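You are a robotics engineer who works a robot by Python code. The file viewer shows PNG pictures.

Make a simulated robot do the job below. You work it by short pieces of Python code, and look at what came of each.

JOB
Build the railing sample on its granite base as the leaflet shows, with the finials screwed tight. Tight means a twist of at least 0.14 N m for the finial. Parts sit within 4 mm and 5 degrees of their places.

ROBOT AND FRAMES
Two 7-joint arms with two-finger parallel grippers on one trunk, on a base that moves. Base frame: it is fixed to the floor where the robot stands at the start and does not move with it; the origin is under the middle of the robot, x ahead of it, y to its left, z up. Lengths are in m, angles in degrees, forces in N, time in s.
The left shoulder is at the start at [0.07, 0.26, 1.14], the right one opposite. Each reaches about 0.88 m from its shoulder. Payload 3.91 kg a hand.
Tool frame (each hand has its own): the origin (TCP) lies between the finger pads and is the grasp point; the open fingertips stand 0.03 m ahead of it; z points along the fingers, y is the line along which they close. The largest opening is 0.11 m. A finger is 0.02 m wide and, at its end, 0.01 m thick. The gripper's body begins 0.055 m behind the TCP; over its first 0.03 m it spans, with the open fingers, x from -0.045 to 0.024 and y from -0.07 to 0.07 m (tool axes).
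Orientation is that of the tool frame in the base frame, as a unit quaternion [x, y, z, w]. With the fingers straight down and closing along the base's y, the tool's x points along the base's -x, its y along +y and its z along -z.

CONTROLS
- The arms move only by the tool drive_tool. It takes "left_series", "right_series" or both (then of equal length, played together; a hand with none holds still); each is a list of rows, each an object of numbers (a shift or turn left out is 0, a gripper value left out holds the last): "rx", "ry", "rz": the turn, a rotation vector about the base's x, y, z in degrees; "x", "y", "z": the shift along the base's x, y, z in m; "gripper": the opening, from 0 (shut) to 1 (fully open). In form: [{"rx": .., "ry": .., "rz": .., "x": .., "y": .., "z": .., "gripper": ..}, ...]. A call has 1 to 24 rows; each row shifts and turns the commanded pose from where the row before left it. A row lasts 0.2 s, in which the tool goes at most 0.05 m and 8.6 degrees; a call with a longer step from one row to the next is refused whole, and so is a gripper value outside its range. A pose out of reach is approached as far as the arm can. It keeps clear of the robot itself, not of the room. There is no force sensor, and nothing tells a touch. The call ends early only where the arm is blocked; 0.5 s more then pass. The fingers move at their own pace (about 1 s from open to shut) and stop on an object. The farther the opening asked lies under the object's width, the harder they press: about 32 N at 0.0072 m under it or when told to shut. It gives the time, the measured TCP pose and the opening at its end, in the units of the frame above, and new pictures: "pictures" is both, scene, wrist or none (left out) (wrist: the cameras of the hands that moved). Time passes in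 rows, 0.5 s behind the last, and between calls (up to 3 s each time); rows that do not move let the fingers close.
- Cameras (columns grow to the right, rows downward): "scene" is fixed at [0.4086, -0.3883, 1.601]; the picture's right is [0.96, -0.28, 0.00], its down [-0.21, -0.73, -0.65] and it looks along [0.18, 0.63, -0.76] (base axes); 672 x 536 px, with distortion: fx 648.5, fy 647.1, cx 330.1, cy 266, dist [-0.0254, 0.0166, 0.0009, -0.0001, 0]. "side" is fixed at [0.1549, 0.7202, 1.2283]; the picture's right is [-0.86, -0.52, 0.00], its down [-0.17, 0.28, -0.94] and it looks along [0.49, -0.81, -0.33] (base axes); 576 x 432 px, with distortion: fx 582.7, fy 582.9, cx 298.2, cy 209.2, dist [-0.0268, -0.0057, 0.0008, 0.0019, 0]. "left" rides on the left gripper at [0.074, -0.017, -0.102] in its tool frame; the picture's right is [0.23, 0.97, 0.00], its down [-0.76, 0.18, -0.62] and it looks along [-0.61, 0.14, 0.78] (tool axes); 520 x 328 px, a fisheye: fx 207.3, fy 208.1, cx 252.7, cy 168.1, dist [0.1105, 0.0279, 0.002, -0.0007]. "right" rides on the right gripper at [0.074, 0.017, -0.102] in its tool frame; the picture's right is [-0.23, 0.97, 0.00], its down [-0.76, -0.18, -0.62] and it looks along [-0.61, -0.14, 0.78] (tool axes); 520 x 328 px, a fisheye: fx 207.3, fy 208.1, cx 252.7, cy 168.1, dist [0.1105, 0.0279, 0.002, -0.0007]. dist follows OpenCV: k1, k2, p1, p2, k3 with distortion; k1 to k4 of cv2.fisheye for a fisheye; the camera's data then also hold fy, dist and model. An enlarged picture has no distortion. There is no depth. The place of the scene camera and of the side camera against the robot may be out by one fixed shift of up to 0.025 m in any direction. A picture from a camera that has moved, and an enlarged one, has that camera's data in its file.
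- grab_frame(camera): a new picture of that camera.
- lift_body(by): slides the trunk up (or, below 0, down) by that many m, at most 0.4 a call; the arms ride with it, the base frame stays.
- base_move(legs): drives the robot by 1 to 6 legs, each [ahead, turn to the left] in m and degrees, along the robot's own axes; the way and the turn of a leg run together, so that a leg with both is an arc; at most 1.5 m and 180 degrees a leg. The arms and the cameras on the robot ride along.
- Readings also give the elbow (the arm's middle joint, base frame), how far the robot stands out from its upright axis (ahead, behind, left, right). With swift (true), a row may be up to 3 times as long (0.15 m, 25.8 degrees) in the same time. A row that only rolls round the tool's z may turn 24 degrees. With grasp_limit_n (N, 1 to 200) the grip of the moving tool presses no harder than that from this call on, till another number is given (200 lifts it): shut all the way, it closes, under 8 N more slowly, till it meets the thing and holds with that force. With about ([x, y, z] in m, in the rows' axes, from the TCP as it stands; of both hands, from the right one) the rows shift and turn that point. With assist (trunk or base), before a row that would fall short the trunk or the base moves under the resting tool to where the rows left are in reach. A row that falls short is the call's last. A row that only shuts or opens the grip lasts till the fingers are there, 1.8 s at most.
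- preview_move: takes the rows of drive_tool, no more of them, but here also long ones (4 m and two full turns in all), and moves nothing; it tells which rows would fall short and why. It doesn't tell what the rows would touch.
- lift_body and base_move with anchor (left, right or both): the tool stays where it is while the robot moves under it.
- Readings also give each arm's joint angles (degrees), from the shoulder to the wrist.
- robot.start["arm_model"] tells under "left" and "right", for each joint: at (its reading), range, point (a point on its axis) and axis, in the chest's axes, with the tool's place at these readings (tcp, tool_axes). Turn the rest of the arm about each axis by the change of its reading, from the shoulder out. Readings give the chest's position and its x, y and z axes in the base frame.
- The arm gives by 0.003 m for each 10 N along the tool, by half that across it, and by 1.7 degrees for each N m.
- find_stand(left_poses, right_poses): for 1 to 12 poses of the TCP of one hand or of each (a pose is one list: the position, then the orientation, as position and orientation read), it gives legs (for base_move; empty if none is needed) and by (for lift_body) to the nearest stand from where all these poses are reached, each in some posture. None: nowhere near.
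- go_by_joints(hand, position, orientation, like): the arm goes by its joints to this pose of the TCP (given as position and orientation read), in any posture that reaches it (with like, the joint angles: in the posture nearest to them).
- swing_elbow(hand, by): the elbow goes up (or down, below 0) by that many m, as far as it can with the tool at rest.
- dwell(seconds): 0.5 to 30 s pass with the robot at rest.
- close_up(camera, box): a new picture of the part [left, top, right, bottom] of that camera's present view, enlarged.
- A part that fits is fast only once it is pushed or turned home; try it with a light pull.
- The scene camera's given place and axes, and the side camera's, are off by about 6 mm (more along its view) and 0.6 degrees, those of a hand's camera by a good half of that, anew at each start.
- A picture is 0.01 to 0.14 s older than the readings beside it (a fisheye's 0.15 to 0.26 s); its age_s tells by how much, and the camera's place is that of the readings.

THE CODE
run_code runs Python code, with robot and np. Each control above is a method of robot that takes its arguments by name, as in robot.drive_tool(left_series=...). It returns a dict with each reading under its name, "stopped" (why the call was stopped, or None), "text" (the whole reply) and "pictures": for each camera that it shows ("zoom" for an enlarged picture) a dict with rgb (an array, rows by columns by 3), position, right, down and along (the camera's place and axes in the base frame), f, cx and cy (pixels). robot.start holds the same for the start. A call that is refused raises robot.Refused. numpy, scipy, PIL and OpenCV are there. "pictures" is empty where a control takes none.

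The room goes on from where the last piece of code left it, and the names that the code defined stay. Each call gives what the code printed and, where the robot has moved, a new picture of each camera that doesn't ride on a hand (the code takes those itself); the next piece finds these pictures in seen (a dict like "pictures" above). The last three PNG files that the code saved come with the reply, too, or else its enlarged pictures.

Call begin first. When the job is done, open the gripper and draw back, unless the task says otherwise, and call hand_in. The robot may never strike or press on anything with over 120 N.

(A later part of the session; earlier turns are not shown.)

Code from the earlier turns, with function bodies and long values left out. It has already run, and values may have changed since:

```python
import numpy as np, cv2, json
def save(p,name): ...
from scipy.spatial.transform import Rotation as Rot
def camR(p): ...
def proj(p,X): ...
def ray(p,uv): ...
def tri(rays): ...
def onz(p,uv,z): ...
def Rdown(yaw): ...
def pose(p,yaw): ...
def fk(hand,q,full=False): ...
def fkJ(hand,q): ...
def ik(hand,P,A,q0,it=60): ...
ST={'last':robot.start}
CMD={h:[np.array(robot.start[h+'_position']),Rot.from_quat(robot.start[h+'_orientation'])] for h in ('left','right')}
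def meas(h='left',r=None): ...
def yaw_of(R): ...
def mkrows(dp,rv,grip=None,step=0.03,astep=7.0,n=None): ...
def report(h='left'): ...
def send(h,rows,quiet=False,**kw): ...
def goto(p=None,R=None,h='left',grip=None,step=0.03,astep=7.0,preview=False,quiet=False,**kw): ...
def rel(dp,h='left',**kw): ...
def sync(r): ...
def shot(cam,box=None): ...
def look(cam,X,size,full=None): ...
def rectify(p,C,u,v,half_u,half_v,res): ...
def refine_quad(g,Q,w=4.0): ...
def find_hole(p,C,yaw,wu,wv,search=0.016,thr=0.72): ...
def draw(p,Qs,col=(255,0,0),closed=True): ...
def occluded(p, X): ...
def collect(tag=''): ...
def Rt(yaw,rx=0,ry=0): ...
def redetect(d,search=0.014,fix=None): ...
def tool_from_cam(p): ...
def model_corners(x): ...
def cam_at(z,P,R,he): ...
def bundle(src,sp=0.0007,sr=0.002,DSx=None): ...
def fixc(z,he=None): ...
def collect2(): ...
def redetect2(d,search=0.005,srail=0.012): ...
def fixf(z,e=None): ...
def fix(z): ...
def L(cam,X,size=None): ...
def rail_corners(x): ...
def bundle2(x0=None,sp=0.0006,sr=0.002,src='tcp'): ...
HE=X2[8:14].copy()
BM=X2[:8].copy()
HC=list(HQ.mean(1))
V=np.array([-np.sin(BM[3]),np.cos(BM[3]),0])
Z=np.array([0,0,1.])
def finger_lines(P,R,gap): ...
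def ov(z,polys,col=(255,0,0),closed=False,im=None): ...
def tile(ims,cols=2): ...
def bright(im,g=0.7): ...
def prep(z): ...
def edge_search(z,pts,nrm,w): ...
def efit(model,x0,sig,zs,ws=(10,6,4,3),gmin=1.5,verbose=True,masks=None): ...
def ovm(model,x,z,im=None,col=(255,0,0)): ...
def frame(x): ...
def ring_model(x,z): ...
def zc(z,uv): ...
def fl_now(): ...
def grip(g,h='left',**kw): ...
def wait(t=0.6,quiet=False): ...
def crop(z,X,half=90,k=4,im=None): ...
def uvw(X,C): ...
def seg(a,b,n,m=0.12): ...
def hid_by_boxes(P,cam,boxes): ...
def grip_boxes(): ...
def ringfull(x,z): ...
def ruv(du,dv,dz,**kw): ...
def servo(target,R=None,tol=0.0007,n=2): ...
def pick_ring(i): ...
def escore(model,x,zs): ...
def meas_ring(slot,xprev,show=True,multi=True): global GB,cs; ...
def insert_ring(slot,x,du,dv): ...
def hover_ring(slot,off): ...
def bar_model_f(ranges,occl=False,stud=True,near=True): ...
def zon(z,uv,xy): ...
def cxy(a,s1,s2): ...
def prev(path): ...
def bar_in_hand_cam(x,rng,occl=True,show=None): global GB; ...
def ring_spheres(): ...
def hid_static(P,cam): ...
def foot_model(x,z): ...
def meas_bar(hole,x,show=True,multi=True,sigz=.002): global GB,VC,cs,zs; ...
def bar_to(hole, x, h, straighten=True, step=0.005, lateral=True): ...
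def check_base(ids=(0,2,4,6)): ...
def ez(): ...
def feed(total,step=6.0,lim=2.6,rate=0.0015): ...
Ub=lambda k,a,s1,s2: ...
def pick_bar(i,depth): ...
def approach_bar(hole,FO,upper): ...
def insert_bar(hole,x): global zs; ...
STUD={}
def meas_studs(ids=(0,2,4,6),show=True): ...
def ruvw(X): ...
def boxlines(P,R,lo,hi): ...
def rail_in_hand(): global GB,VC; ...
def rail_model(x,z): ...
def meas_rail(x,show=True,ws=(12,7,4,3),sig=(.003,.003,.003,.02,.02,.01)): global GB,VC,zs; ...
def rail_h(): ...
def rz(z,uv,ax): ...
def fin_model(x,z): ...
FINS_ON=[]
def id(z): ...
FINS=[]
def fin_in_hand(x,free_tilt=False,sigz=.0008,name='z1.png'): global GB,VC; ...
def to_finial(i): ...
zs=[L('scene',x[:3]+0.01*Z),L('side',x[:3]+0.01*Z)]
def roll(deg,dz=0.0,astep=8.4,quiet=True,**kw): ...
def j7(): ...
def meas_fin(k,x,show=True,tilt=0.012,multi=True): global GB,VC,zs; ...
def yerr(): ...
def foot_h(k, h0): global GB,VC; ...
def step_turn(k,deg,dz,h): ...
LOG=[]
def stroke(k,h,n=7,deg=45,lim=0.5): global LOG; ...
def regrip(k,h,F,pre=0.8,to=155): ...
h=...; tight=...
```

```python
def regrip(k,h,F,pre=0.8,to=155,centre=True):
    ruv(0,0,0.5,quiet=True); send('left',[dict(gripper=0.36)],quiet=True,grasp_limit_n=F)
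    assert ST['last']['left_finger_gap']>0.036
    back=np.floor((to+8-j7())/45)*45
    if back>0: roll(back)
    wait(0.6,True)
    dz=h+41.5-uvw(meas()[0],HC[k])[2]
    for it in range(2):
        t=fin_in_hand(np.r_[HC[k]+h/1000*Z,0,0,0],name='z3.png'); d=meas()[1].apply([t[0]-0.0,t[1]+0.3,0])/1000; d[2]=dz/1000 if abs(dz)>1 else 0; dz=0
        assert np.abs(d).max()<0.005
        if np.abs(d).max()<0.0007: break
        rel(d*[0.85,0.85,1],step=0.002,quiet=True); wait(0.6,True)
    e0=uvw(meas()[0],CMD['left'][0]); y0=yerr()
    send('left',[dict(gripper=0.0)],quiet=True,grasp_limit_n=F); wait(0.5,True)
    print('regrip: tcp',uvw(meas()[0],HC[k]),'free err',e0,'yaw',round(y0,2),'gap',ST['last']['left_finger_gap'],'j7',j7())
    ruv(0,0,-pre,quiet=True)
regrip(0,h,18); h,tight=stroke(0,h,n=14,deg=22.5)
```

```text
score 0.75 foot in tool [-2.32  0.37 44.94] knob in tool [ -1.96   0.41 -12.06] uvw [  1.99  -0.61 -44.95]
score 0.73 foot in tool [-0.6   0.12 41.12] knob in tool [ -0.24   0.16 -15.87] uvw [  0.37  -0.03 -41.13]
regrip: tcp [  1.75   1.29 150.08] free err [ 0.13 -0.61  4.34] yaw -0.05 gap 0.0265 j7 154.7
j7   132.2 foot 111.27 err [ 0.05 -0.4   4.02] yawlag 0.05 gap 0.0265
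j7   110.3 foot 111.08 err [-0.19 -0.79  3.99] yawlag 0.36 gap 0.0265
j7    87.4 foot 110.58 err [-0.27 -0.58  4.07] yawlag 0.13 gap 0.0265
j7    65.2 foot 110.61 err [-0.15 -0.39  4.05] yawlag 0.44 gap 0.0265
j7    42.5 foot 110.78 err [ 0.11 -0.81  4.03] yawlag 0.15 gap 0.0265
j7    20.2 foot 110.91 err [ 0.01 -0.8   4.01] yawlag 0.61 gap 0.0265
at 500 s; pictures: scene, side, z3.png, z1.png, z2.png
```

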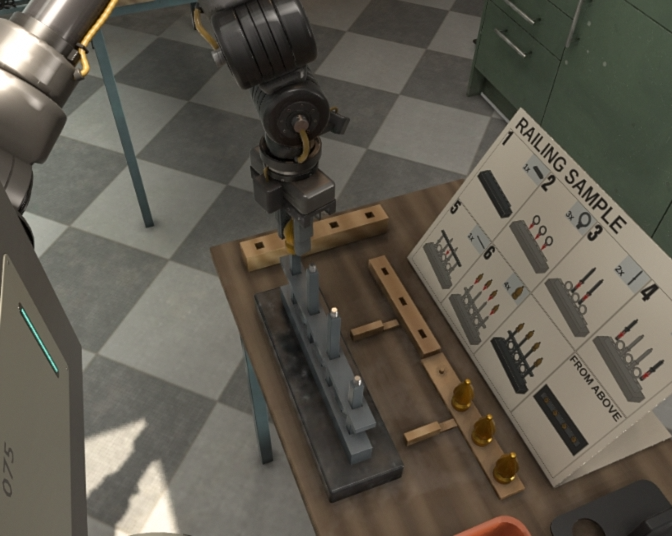

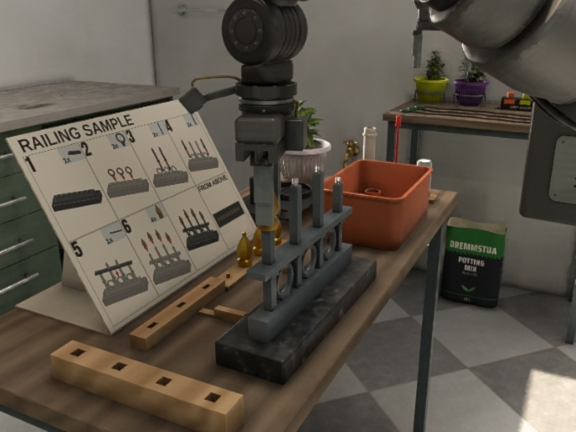

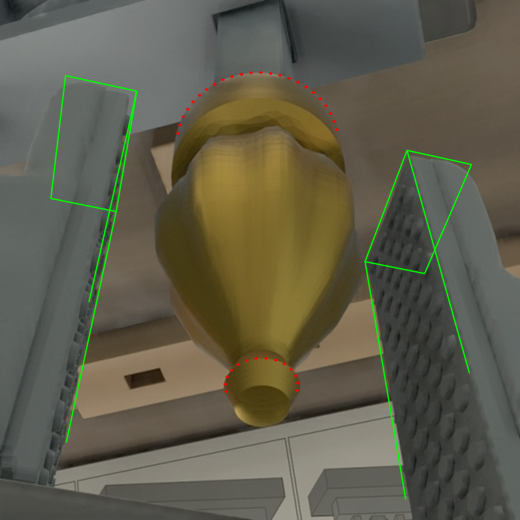

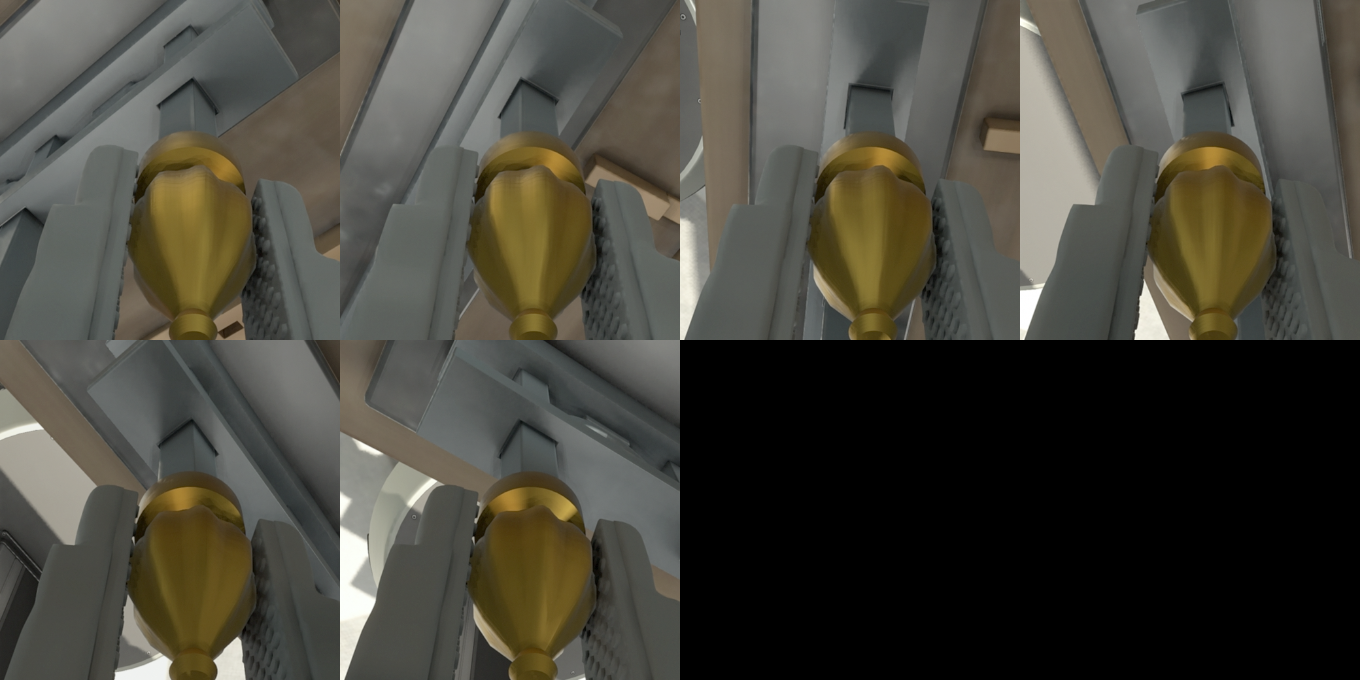

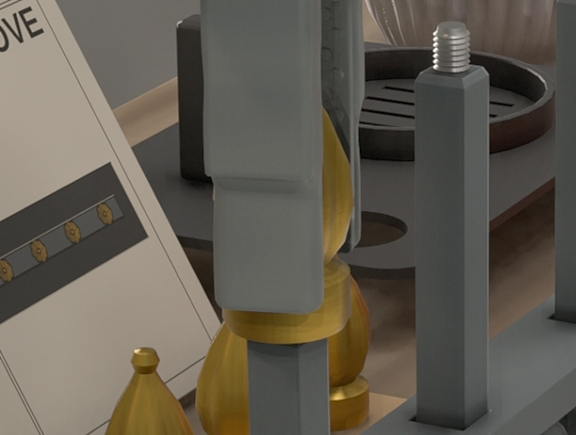

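```python
h,tight=stroke(0,h,n=8,deg=15,lim=9)
```

```text
j7     5.2 foot 111.02 err [-1.07 -0.61  4.66] yawlag 0.14 gap 0.0265
j7    -9.3 foot 111.02 err [-1.53 -0.07  5.81] yawlag 0.45 gap 0.0265
j7   -24.6 foot 110.89 err [-0.68 -0.74  4.66] yawlag 0.42 gap 0.0254
j7   -39.7 foot 110.87 err [-0.2  -0.98  4.72] yawlag 0.68 gap 0.0254
j7   -54.9 foot 110.83 err [-0.31 -1.08  4.87] yawlag 0.37 gap 0.0259
j7   -70.0 foot 110.82 err [-1.04 -0.21  6.62] yawlag 0.36 gap 0.0257
j7   -84.7 foot 110.88 err [-1.76 -0.46  4.97] yawlag 0.57 gap 0.0261
j7   -99.6 foot 110.99 err [-1.86 -0.35  5.12] yawlag 0.57 gap 0.0256
at 510 s; pictures: scene, side, z1.png, z2.png
```

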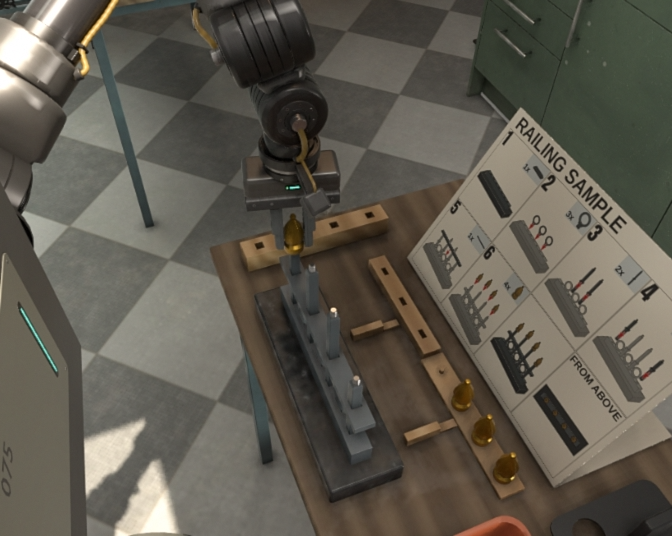

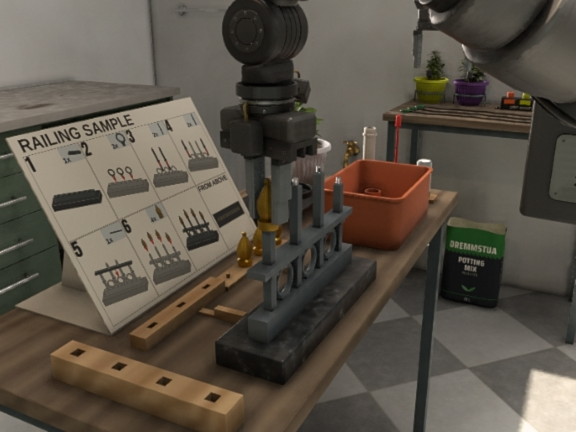

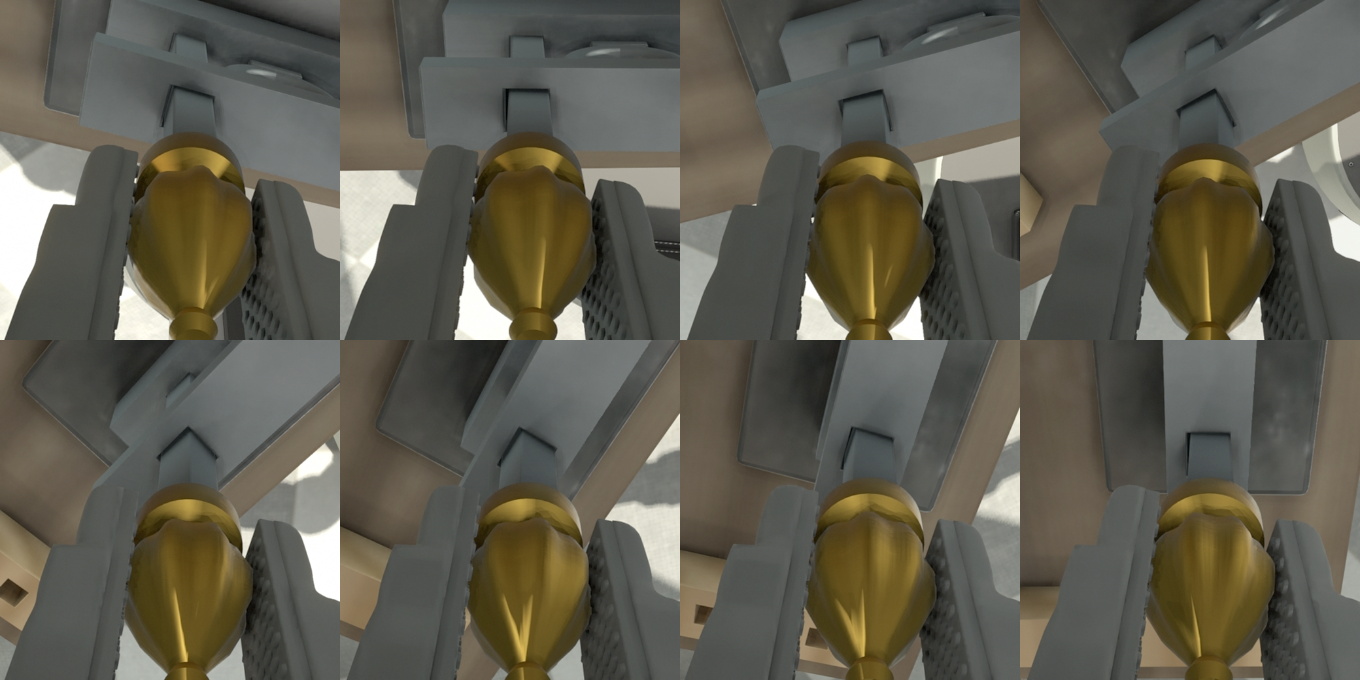

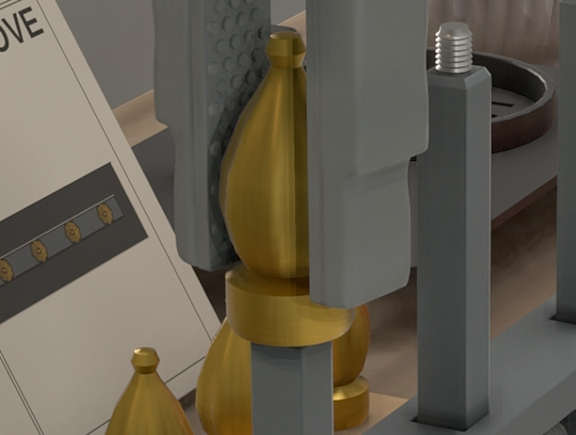

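```python
def spring_back(a,b):
    # rotation of the hand about its axis between two full hand-camera mosaics (static scene features)
    A=[];B=[]
    for za,zb_ in zip(a,b):
        ga=cv2.cvtColor(bright(za['rgb']),cv2.COLOR_RGB2GRAY); gb=cv2.cvtColor(bright(zb_['rgb']),cv2.COLOR_RGB2GRAY)
        ga=cv2.GaussianBlur(ga,(0,0),1); gb=cv2.GaussianBlur(gb,(0,0),1)
        p=cv2.goodFeaturesToTrack(ga,60,0.03,14,blockSize=9)
        if p is None: continue
        q,st,er=cv2.calcOpticalFlowPyrLK(ga,gb,p,None,winSize=(25,25),maxLevel=2); p2,st2,_=cv2.calcOpticalFlowPyrLK(gb,ga,q,None,winSize=(25,25),maxLevel=2)
        ok=(st[:,0]==1)&(st2[:,0]==1)&(np.linalg.norm(p-p2,axis=2)[:,0]<0.3)
        ca=cam_at(za,np.zeros(3),Rot.identity(),HE); cb=cam_at(zb_,np.zeros(3),Rot.identity(),HE)
        for u,v in zip(p[ok,0],q[ok,0]): A.append(ray(ca,u)[1]); B.append(ray(cb,v)[1])
    A=np.array(A);B=np.array(B); keep=np.ones(len(A),bool)
    for it in range(4):
        Rr=Rot.align_vectors(A[keep],B[keep])[0]; e=np.linalg.norm(Rr.apply(B)-A,axis=1); keep=e<=max(np.percentile(e,60),1e-4)
    return np.degrees(Rr.as_rotvec()),len(A),np.degrees(np.median(e))
BOXES=[[15,60,115,160],[405,60,505,160],[70,5,170,100],[350,5,450,100],[420,130,510,220],[5,110,70,175]]
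def mosaic(): return [shot('left',b) for b in BOXES]
def final_twist(k,F,deg):
    send('left',[dict(gripper=0.0)]+[dict(x=0.)]*2,quiet=True,grasp_limit_n=F)
    roll(-deg,astep=3); a=mosaic(); y1=yerr(); q1=j7(); g=ST['last']['left_finger_gap']
    send('left',[dict(gripper=0.36)],quiet=True); wait(0.5,True); b=mosaic(); y2=yerr()
    rv,n,e=spring_back(a,b)
    print(f'gap {g} readings: yaw lag {y1:.2f}->{y2:.2f}, j7 {q1}->{j7()}; camera spring-back {rv.round(3)} (n {n}, err {e:.3f}) => twist {rv[2]/1.7:.3f} N m')
    return a,b
a,b=final_twist(0,26,12)
save(tile([cv2.resize(bright(z['rgb']),(340,340)) for z in a],3),'z1.png')
```

```text
gap 0.0262 readings: yaw lag 0.81->0.24, j7 -111.5->-112.0; camera spring-back [ 0.012 -1.649  0.984] (n 107, err 0.701) => twist 0.579 N m
at 513 s; pictures: scene, side, z1.png
```

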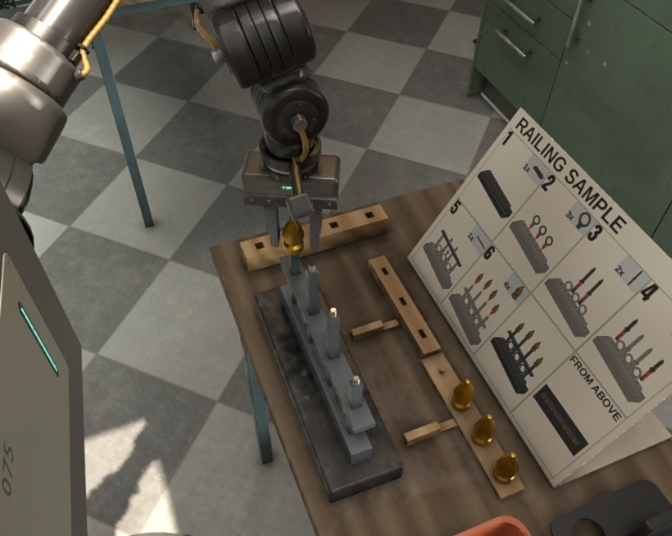

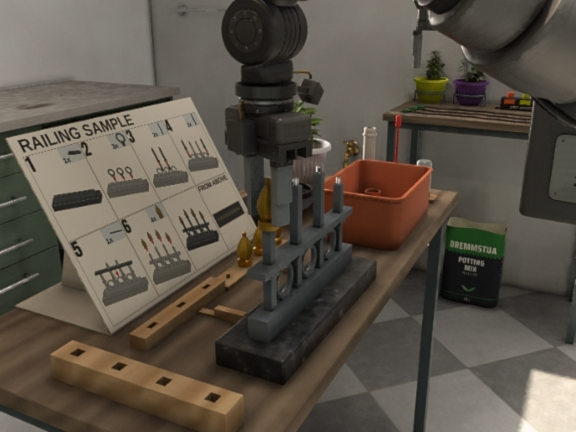

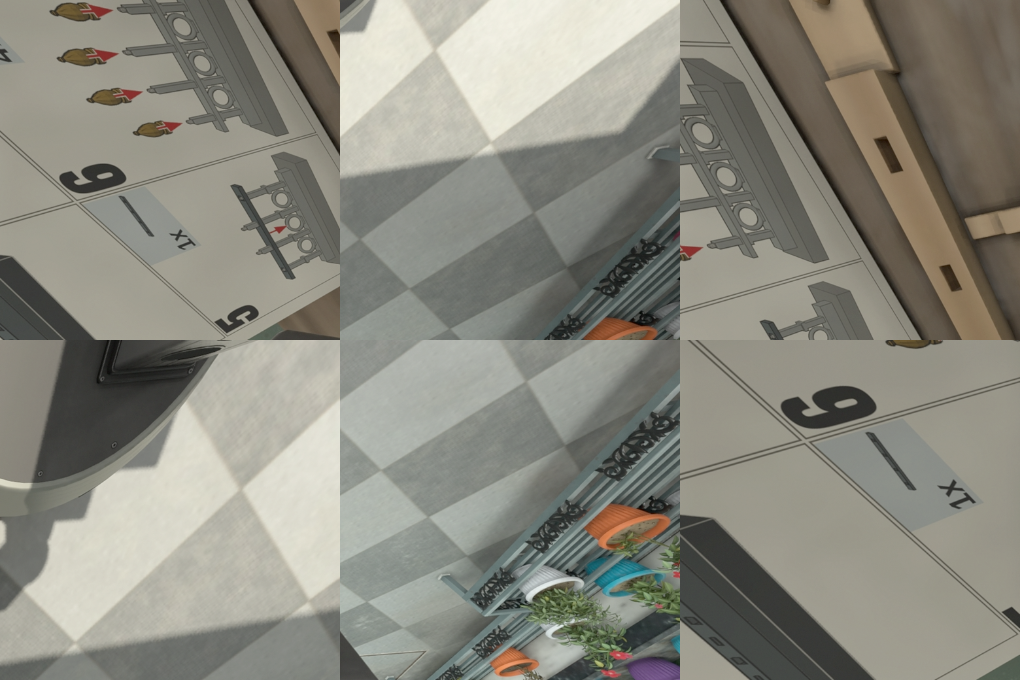

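```python
report(); print(uvw(a[0]['tcp'][0],HC[0]),uvw(b[0]['tcp'][0],HC[0]))
CMD['left'][0]=CMD['left'][0]+np.array([0,0,ez()/1000])
rel((0,0,0.085),step=0.015,quiet=True); FINS_ON.append((0,0.110))
roll(-87-j7()); goto((0.62,0.16,1.12),Rdown(95.6),quiet=True); wait(0.7)
def base_model(x,z):
    A=Rot.from_rotvec([0,0,x[3]]).as_matrix(); Ps=[];Ts=[]; w,l,t=0.015,0.1395,0.030
    def add(a,b,n,m=0.08):
        p,tt=seg(a,b,n,m); Ps.append(p); Ts.append(tt)
    s=-1 if z['cam']=='scene' else 1
    add((-w,s*l,0),(w,s*l,0),12); add((-w,s*l,-t),(w,s*l,-t),12); add((-w,s*l,0),(-w,s*l,-t),10); add((w,s*l,0),(w,s*l,-t),10); add((-w,s*l,-t),(-w,s*0.07,-t),16)
    P=x[:3]+np.vstack(Ps)@A.T; return P,np.vstack(Ts)@A.T,np.ones(len(P),bool)
def check_base2(show=False):
    zs=[L('scene',HC[6]-0.02*V),L('side',HC[0]+0.02*V-0.01*Z)]
    x=efit(base_model,np.r_[HC[3],BM[3]],[.003,.003,0,.02],zs,ws=(12,7,4,3),verbose=False)
    print('base',uvw(x[:3],HC[3]),'turn',round(np.degrees(x[3]-BM[3]),2),round(escore(base_model,x,zs),2))
    if show: save(tile([ovm(base_model,x,z) for z in zs]),'z1.png')
    return x
check_base2(True); meas_studs((2,4,6),show=False); xf=meas_fin(0,np.r_[HC[0]+0.1105*Z,0,0,0])
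```

```text
[513.3] left p=[0.5154 0.1652 1.0171] err_mm=[ 0.2 -0.4  5.7] rot_err=[-0.28 -0.2   0.24] yaw=69.6 gap=0.0397 q=[126.9, 43.3, -120.9, 135.1, -68.3, 15.3, -112.0] stop=None
[  0.24   0.01 149.98] [  1.94  -0.13 150.58]
[518.1] left p=[0.6175 0.1598 1.1214] err_mm=[-2.5 -0.2  1.4] rot_err=[-0.08 -0.08  0.24] yaw=95.8 gap=0.0397 q=[134.0, 33.5, -122.0, 105.7, -75.5, 32.8, -107.4] stop=None
base [1.59 0.23 0.  ] turn 0.01 0.64
2 [ -0.29   0.18 154.86] [-0.04 -0.07] 0.86
4 [ -0.07   0.03 153.95] [-0.76  0.16] 0.75
6 [ -0.11   0.05 119.94] [-0.22  0.13] 0.91
score 0.66 foot [  0.25   0.87 110.87] tilt [ 0.7  -0.07] tcp [103.26 -13.79 254.88] cmd [105.77 -13.8  253.48] j7 -107.4
at 518 s; pictures: scene, side, z1.png, z2.png
```

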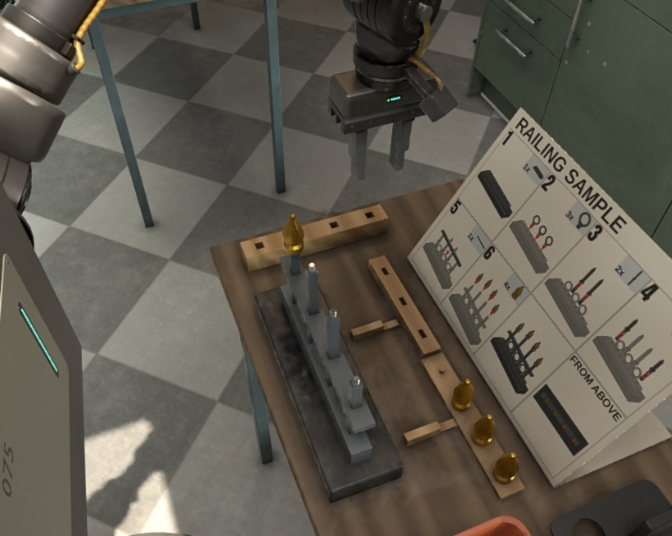

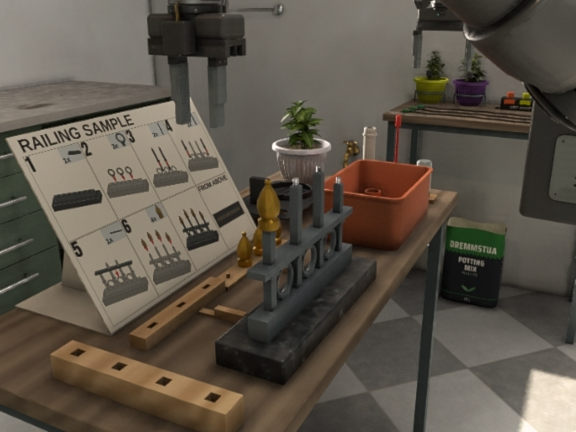

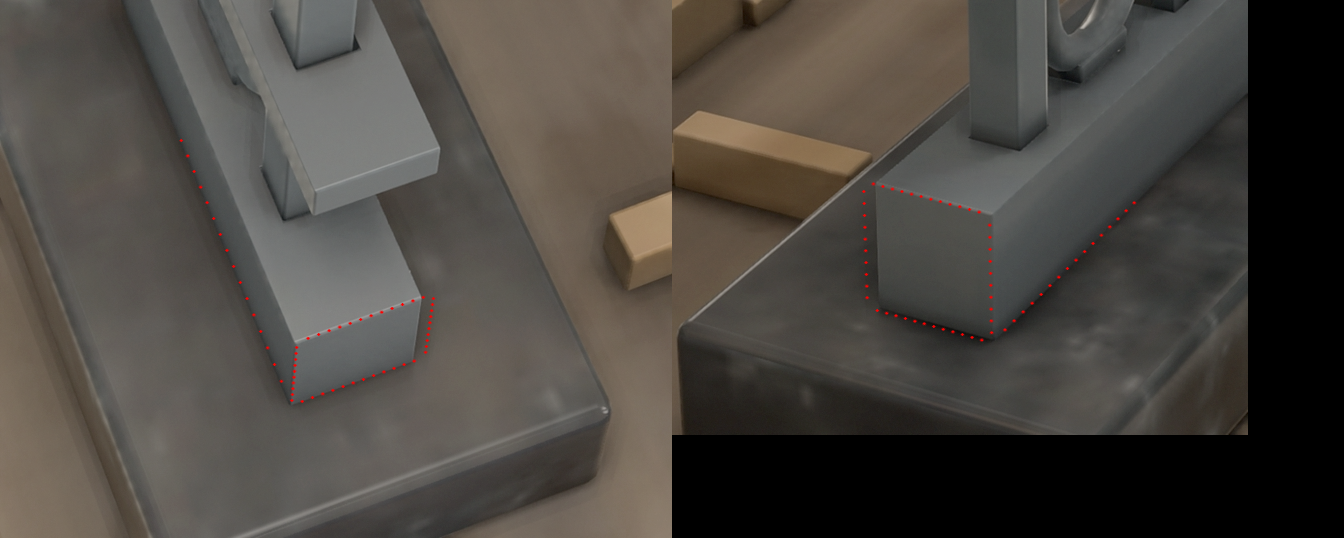

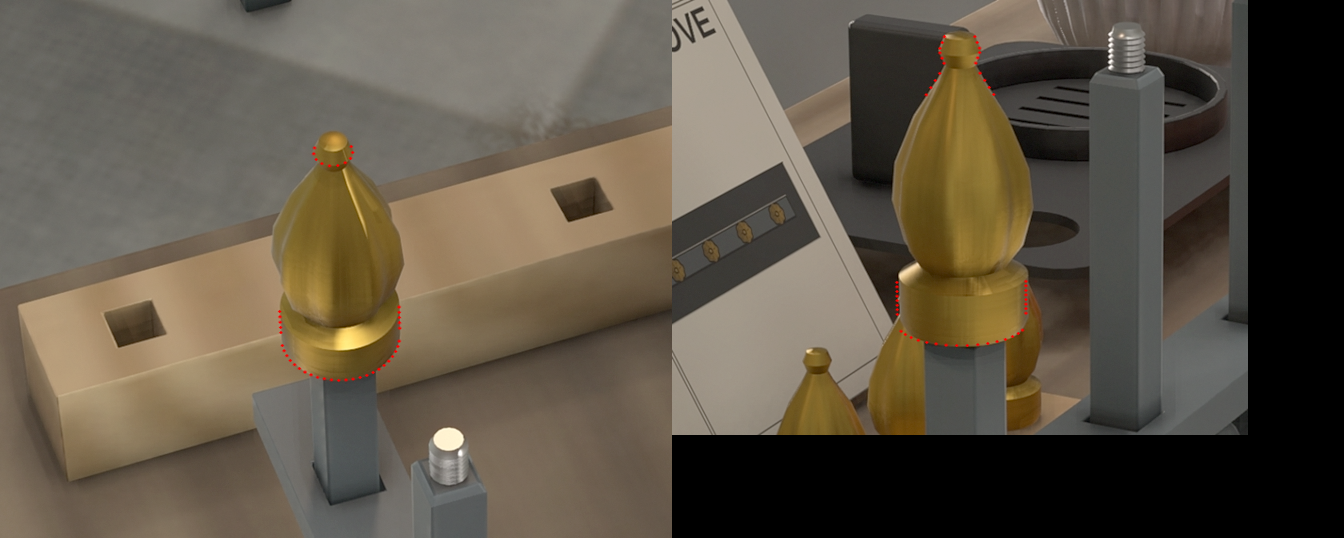

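```python
def rebase():
    e=meas()[0]-CMD['left'][0]; CMD['left'][0]=CMD['left'][0]+e*np.where(np.abs(e)>0.002,0.8,0.3)
def pick_fin(i):
    rebase(); t=to_finial(i)
    for it in range(2):
        dz=FINS[i][2]+0.0412-meas()[0][2]
        d=meas()[1].apply([t[0]+0.4,t[1]+0.3,0])/1000; d[2]=dz if abs(dz)>0.0012 else 0
        assert np.abs(d).max()<0.006
        if np.abs(d).max()<0.0006: break
        rel(d,step=0.002,quiet=True); wait(0.6,True); t=fin_in_hand(FINS[i])
    grip(0,grasp_limit_n=25); assert 0.024<ST['last']['left_finger_gap']<0.028
    rel((0,0,0.018),step=0.003,quiet=True)
def hover_fin(k):
    top=0.120 if k in(0,6) else 0.155; zt=1.12
    goto((CMD['left'][0][0],CMD['left'][0][1],zt),quiet=True)
    goto((HC[k][0],HC[k][1],zt),Rdown(94.5),quiet=True); wait(0.5,True); rebase()
    goto((HC[k][0],HC[k][1],BM[2]+top+0.041+0.009),step=0.012,quiet=True); wait(0.7)
    x=meas_fin(k,np.r_[meas()[0]-0.041*Z,0,0,0]); save(tile([ovm(fin_model,x,z) for z in zs]),'z1.png')
    roll(158-j7()); wait(0.7); return meas_fin(k,x,tilt=0.003)
pick_fin(3); xf=hover_fin(6)
```

```text
[525.5] left p=[ 0.7112 -0.1362  0.8535] err_mm=[ 2.6 -0.6  0.5] rot_err=[-0.15 -0.17  0.24] yaw=95.8 gap=0.046 q=[95.6, -13.4, -126.9, 55.1, -60.0, 25.4, -99.9] stop=None
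score 0.78 foot in tool [-1.39  2.99 45.67] knob in tool [ -1.22   2.83 -11.33] uvw [ -2.89   1.19 -45.68]
score 0.77 foot in tool [ 0.21 -1.33 43.54] knob in tool [  0.38  -1.48 -13.46] uvw [  1.45  -0.31 -43.53]
score 0.79 foot in tool [-0.48 -0.37 43.16] knob in tool [ -0.31  -0.53 -13.84] uvw [  0.48   0.36 -43.16]
[529.4] left p=[ 0.707  -0.1359  0.8517] err_mm=[ 0.7 -0.5  0.7] rot_err=[-0.16 -0.01  0.24] yaw=95.8 gap=0.0261 q=[95.5, -12.9, -126.5, 56.2, -59.9, 24.5, -99.3] stop=None
[538.6] left p=[ 0.531  -0.0488  1.0369] err_mm=[0.1 0.7 0.4] rot_err=[-0.32 -0.01  0.44] yaw=94.9 gap=0.0261 q=[120.3, 11.1, -105.5, 119.8, -66.7, 21.1, -65.4] stop=None
score 0.56 foot [ -1.04  -0.13 128.68] tilt [0.43 0.34] tcp [  0.13   0.73 170.38] cmd [  0.  -0. 170.] j7 -65.4
[545.8] left p=[ 0.5319 -0.05    1.035 ] err_mm=[ 1.  -0.5 -1.5] rot_err=[ 0.12  0.32 -0.25] yaw=-42.3 gap=0.0261 q=[117.1, 11.5, -101.5, 118.8, -71.8, 20.7, 156.3] stop=None
code35:6: RuntimeWarning: Mean of empty slice.
  s,g=edge_search(z,uv,n,3); tot+=(np.exp(-0.5*(s/0.8)**2)*np.minimum(g/2.5,1))[vis].mean()
numpy/_core/_methods.py:144: RuntimeWarning: invalid value encountered in scalar divide
  ret = ret.dtype.type(ret / rcount)
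score nan foot [  2.86  -6.13 126.13] tilt [ 0.01 -0.2 ] tcp [  0.93  -0.54 168.48] cmd [  0.  -0. 170.] j7 156.3
at 546 s; pictures: scene, side, z1.png, z2.png
```

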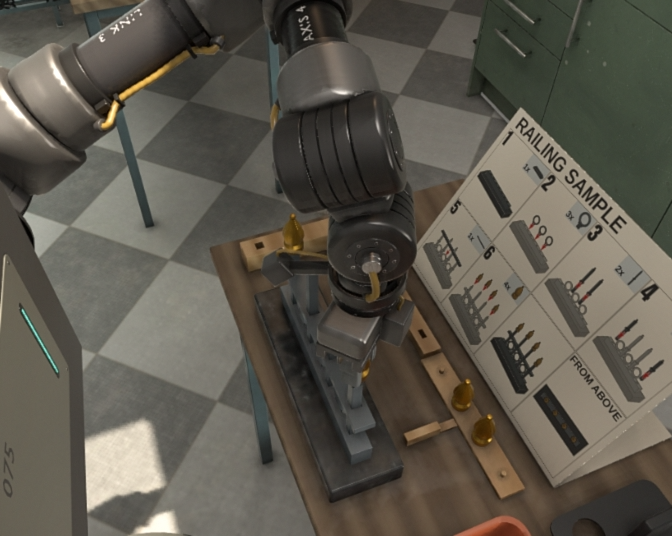

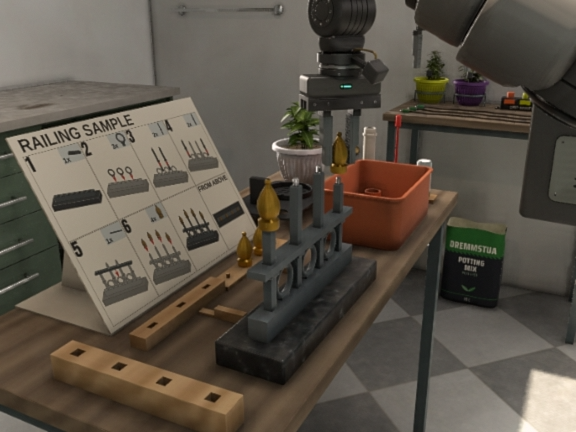

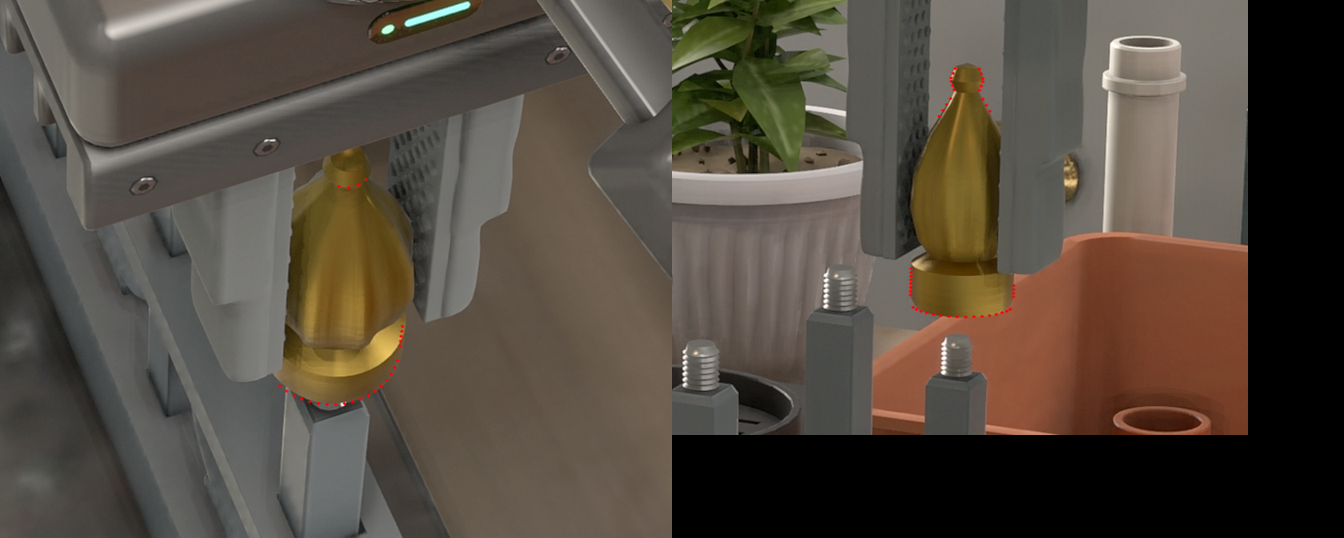

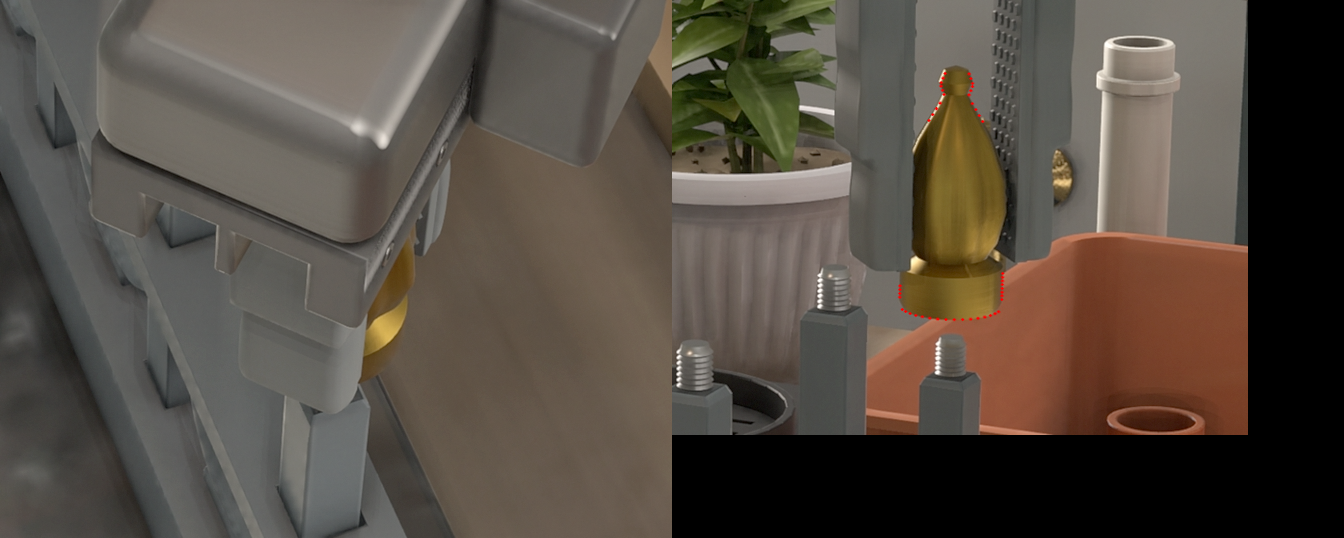

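```python
def set_on(k):
    top=120 if k in(0,6) else 155
    dy=(-85.5-yaw_of(CMD['left'][1])+180)%360-180
    if j7()+dy<0: dy+=360
    roll(dy); wait(0.6)
    x=meas_fin(k,np.r_[meas()[0]-0.0415*Z,0,0,0],False,tilt=0.003); s=uvw(STUD[k][:3],HC[k]); s[2]=0
    for it in range(3):
        f=uvw(x[:3],HC[k])-s; assert np.abs(f[:2]).max()<4
        if it>0 and np.abs(f[:2]).max()<0.6: break
        ruv(-f[0],-f[1],-(f[2]-top-3),step=0.0015,quiet=True); wait(0.5,True); x[:3]=HC[k]+(top+3)/1000*Z
        x=meas_fin(k,x,False,tilt=0.003)
    h=uvw(x[:3],HC[k])[2]; e0=ez()
    for it in range(6):
        ruv(0,0,-2.2,step=0.0011,quiet=True); wait(0.5,True); h0=h; h,z,y=foot_h(k,h0-1.2); print('   foot',h,'lag',round(ez()-e0,1))
        if h0-h<0.9: break
    x[2]=BM[2]+h/1000; meas_fin(k,x,True,tilt=0.003,multi=False)
    return h
h=set_on(6)
```

```text
[548.0] left p=[ 0.5319 -0.0495  1.0367] err_mm=[1.  0.  0.2] rot_err=[0.32 0.17 0.28] yaw=-85.2 gap=0.0261 q=[119.1, 11.1, -104.2, 119.0, -68.8, 21.2, 113.8] stop=None
score 0.58 foot [  0.47   2.3  128.42] tilt [-0.05 -0.03] tcp [  0.97  -0.04 170.18] cmd [  0.  -0. 170.] j7 113.8
score 0.59 foot [ -0.01  -0.61 123.64] tilt [-0.04 -0.07] tcp [  0.47  -3.71 165.48] cmd [ -0.58  -2.25 164.58] j7 114.1
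score 0.58 foot [ -0.37   0.42 122.42] tilt [-0.06 -0.04] tcp [  0.45  -1.51 163.38] cmd [ -0.68  -1.59 163.94] j7 114.2
   foot 117.74 lag 1.3
   foot 117.64 lag -0.3
score 0.54 foot [ -0.02   0.72 117.94] tilt [-0.04 -0.04] tcp [ -0.17  -1.76 158.68] cmd [ -0.68  -1.59 159.54] j7 114.1
at 553 s; pictures: scene, side, z2.png
```

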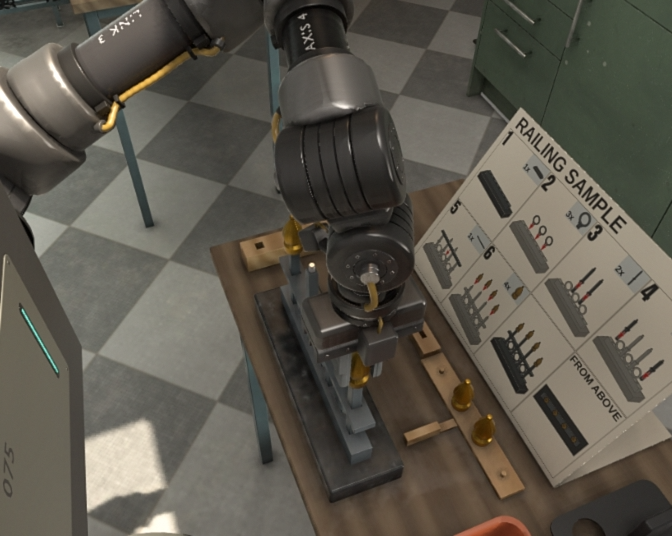

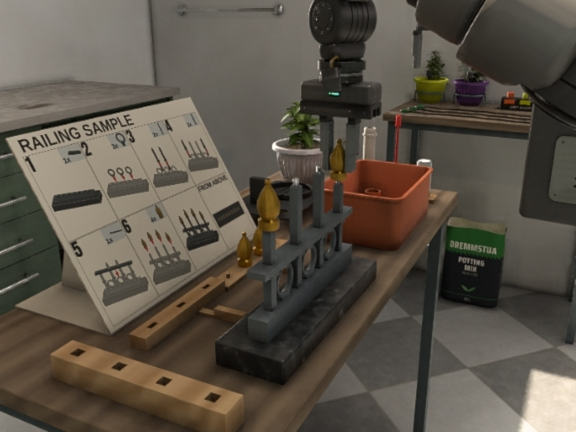

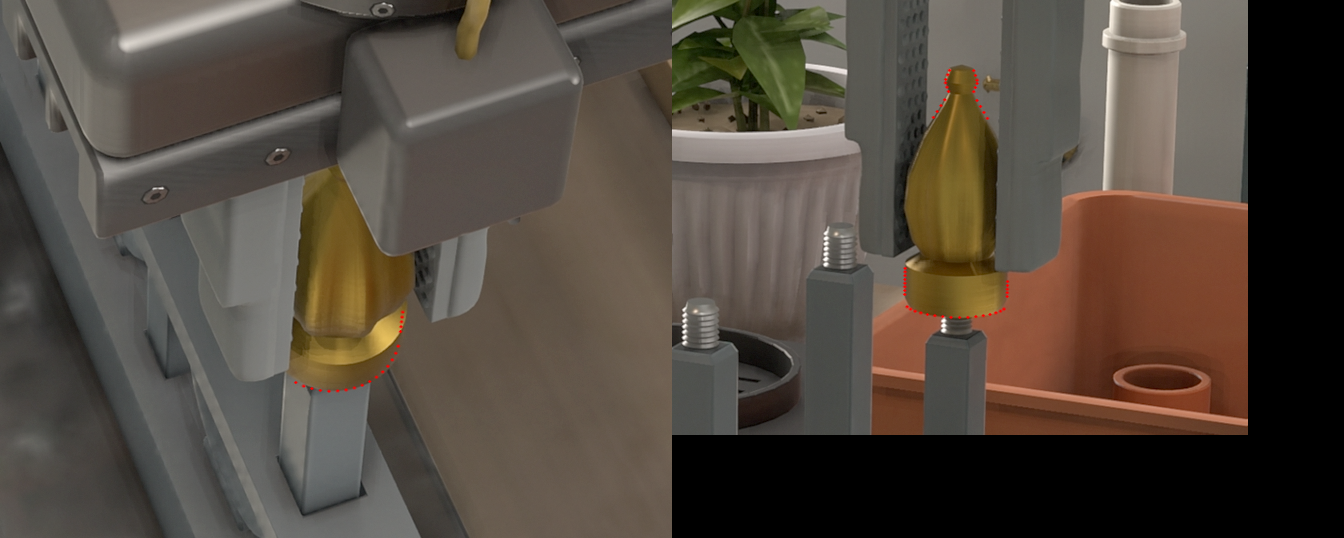

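```python
OFF=np.zeros(3)
def roll_about(deg,dz=0.0,astep=8.4):
    n=int(max(1,np.ceil(abs(deg)/astep))); o=CMD['left'][1].apply(OFF); o[2]=0; rows=[]
    for i in range(n):
        o2=Rot.from_euler('z',deg/n,degrees=True).apply(o); d=o-o2; o=o2
        rows.append(dict(x=float(d[0]),y=float(d[1]),z=float(dz/n),rz=float(deg/n)))
    return send('left',rows,quiet=True)
def step_turn(k,deg,dz,h):
    roll_about(-deg,dz=dz/1000); wait(0.5,True); h,z,y=foot_h(k,h); e=uvw(meas()[0],CMD['left'][0])
    zh=shot('left',[195,70,305,180]); LOG.append((j7(),h,z,zh,yerr()))
    print(f'j7 {j7():7.1f} foot {h:.2f} err {e} yawlag {yerr():.2f} gap {ST["last"]["left_finger_gap"]}'); return h
e0=ez()
for it in range(2):
    ruv(0,0,-2.1,step=0.0011,quiet=True); wait(0.5,True); h,z,y=foot_h(6,116.3); print('   foot',h,'lag',round(ez()-e0,1))
assert h<116.6
OFF=np.array([0.0014,0,0]); send('left',[dict(gripper=0.)],quiet=True,grasp_limit_n=20)
h,tight=stroke(6,h,n=6,deg=45,lim=0.75)
```

```text
foot 115.63 lag 0.8
   foot 115.37 lag 2.9
j7    69.7 foot 115.37 err [ 0.31 -0.28  1.39] yawlag 0.04 gap 0.0259
j7    25.3 foot 115.16 err [ 1.52 -0.03  2.85] yawlag 0.20 gap 0.0259
j7   -19.4 foot 115.12 err [-0.16 -0.62  2.81] yawlag 0.26 gap 0.0259
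j7   -64.5 foot 114.87 err [ 0.3  -0.44  2.36] yawlag 0.12 gap 0.0259
j7  -109.8 foot 114.83 err [ 0.55 -0.83  2.22] yawlag -0.06 gap 0.0259
j7  -154.5 foot 114.64 err [ 2.12 -0.2   2.37] yawlag 0.09 gap 0.0259
at 569 s; pictures: scene, side, z1.png, z2.png
```

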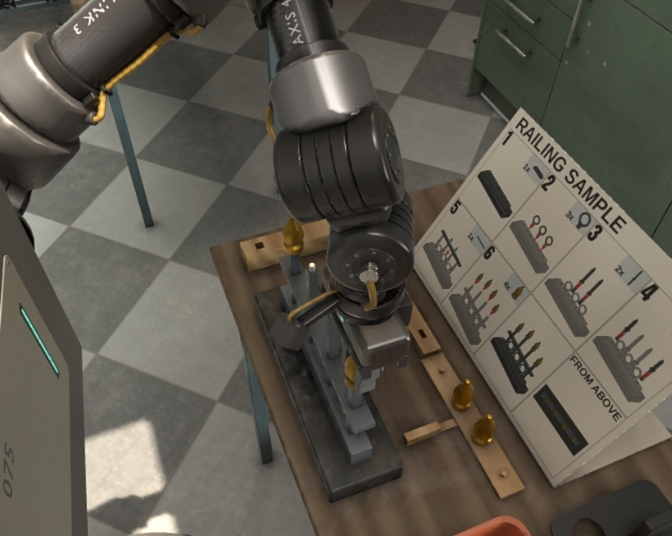

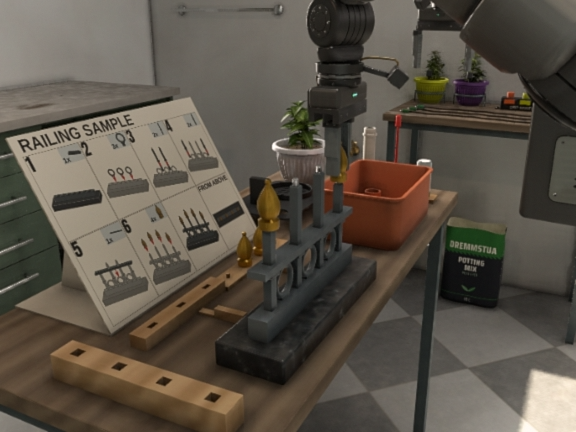

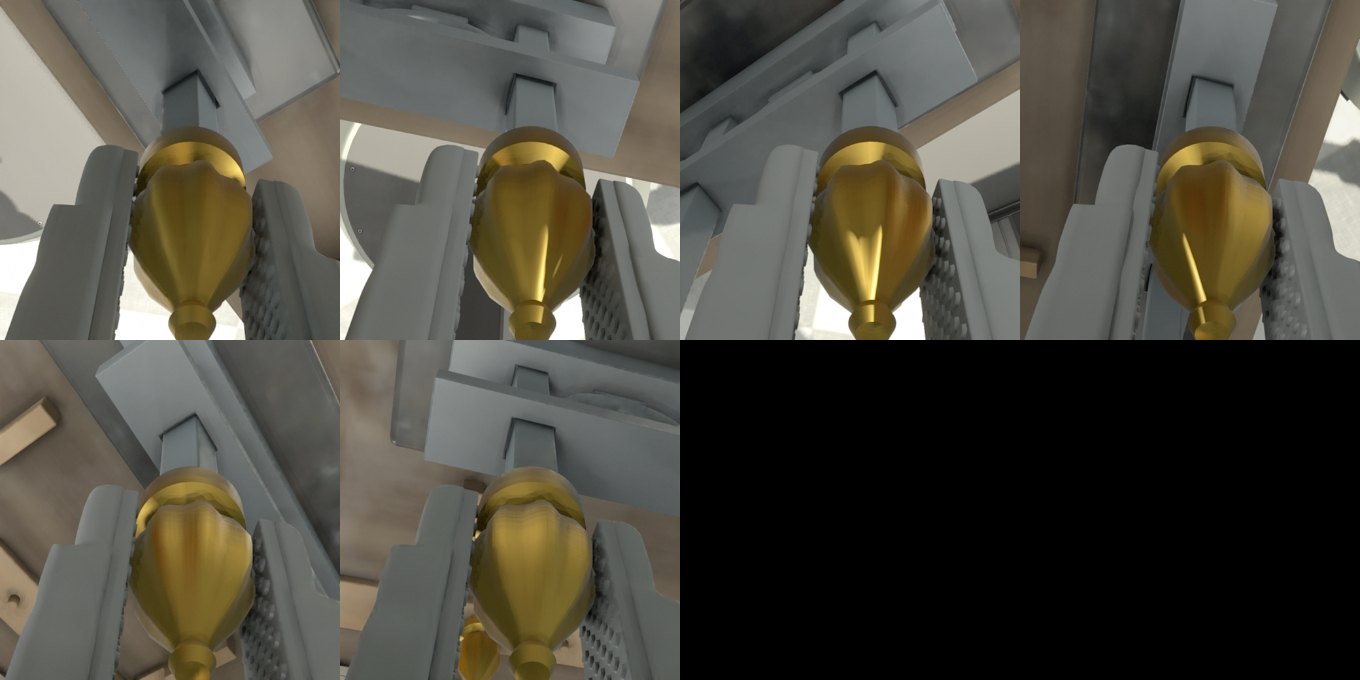

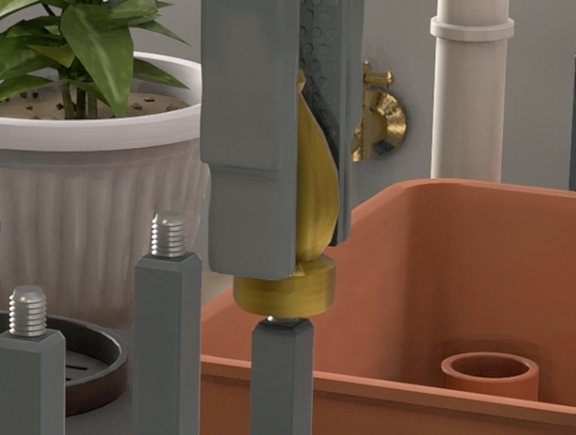

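```python
def regrip(k,h,F,pre=0.8,to=155):
    global OFF; OFF=np.zeros(3)
    ruv(0,0,0.5,quiet=True); send('left',[dict(gripper=0.36)],quiet=True,grasp_limit_n=F)
    assert ST['last']['left_finger_gap']>0.036
    back=np.floor((to+8-j7())/45)*45
    if back>0: roll(back)
    wait(0.6,True)
    dz=h+41.3-uvw(meas()[0],HC[k])[2]
    for it in range(2):
        t=fin_in_hand(np.r_[HC[k]+h/1000*Z,0,0,0],name='z3.png'); d=meas()[1].apply([t[0]+1.1,t[1]+0.3,0])/1000; d[2]=dz/1000 if abs(dz)>1 else 0; dz=0
        assert np.abs(d).max()<0.005
        if np.abs(d).max()<0.0007: break
        rel(d*[0.8,0.8,1],step=0.002,quiet=True); wait(0.6,True)
    e0=uvw(meas()[0],CMD['left'][0]); y0=yerr()
    send('left',[dict(gripper=0.0)],quiet=True,grasp_limit_n=F); wait(0.5,True)
    print('regrip: tcp',uvw(meas()[0],HC[k]),'free err',e0,'yaw',round(y0,2),'gap',ST['last']['left_finger_gap'],'j7',j7())
    ruv(0,0,-pre,quiet=True)
for s_ in range(3):
    regrip(6,h,18); h,tight=stroke(6,h,n=3,deg=105,lim=0.75)
    if tight: break
```

```text
score 0.77 foot in tool [ 0.26 -0.38 42.5 ] knob in tool [  0.58  -0.5  -14.5 ] uvw [ -0.68   0.02 -42.5 ]
score 0.77 foot in tool [-0.84 -0.84 42.4 ] knob in tool [ -0.52  -0.96 -14.6 ] uvw [ -0.23  -1.08 -42.4 ]
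regrip: tcp [  0.43   0.7  154.88] free err [0.95 0.54 0.17] yaw 0.15 gap 0.0258 j7 158.6
j7    54.5 foot 114.41 err [ 0.19 -1.3   1.34] yawlag 0.05 gap 0.0258
j7   -50.1 foot 113.90 err [ 1.97 -0.45  1.5 ] yawlag 0.13 gap 0.0258
j7  -154.5 foot 113.50 err [ 2.3  -0.07  1.67] yawlag 0.09 gap 0.0258
score 0.79 foot in tool [-0.73 -1.32 42.99] knob in tool [ -0.41  -1.44 -14.01] uvw [ -0.66  -1.34 -42.99]
score 0.8 foot in tool [-1.17  0.2  41.37] knob in tool [ -0.85   0.08 -15.63] uvw [  0.75  -0.58 -41.38]
regrip: tcp [ -0.9   -0.79 153.48] free err [-0.24 -1.14  1.55] yaw 0.11 gap 0.0264 j7 158.7
j7    54.8 foot 113.07 err [-0.22  0.26  2.81] yawlag 0.05 gap 0.0264
j7   -49.5 foot 112.73 err [ 1.16 -0.05  2.38] yawlag 0.04 gap 0.0264
j7  -154.2 foot 112.51 err [1.27 0.14 2.34] yawlag -0.14 gap 0.0264
score 0.75 foot in tool [-0.77  0.31 42.91] knob in tool [ -0.7    0.16 -14.09] uvw [  0.65  -0.37 -42.92]
regrip: tcp [ -0.22   0.15 153.58] free err [0.87 0.07 3.04] yaw 0.0 gap 0.0256 j7 158.6
j7    54.1 foot 112.08 err [1.   0.47 3.71] yawlag -0.17 gap 0.0256
j7   -50.0 foot 111.87 err [ 1.12 -0.45  3.37] yawlag -0.12 gap 0.0256
j7  -154.5 foot 111.39 err [1.89 0.29 3.14] yawlag 0.09 gap 0.0256
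at 643 s; pictures: scene, side, z3.png, z1.png, z2.png
```

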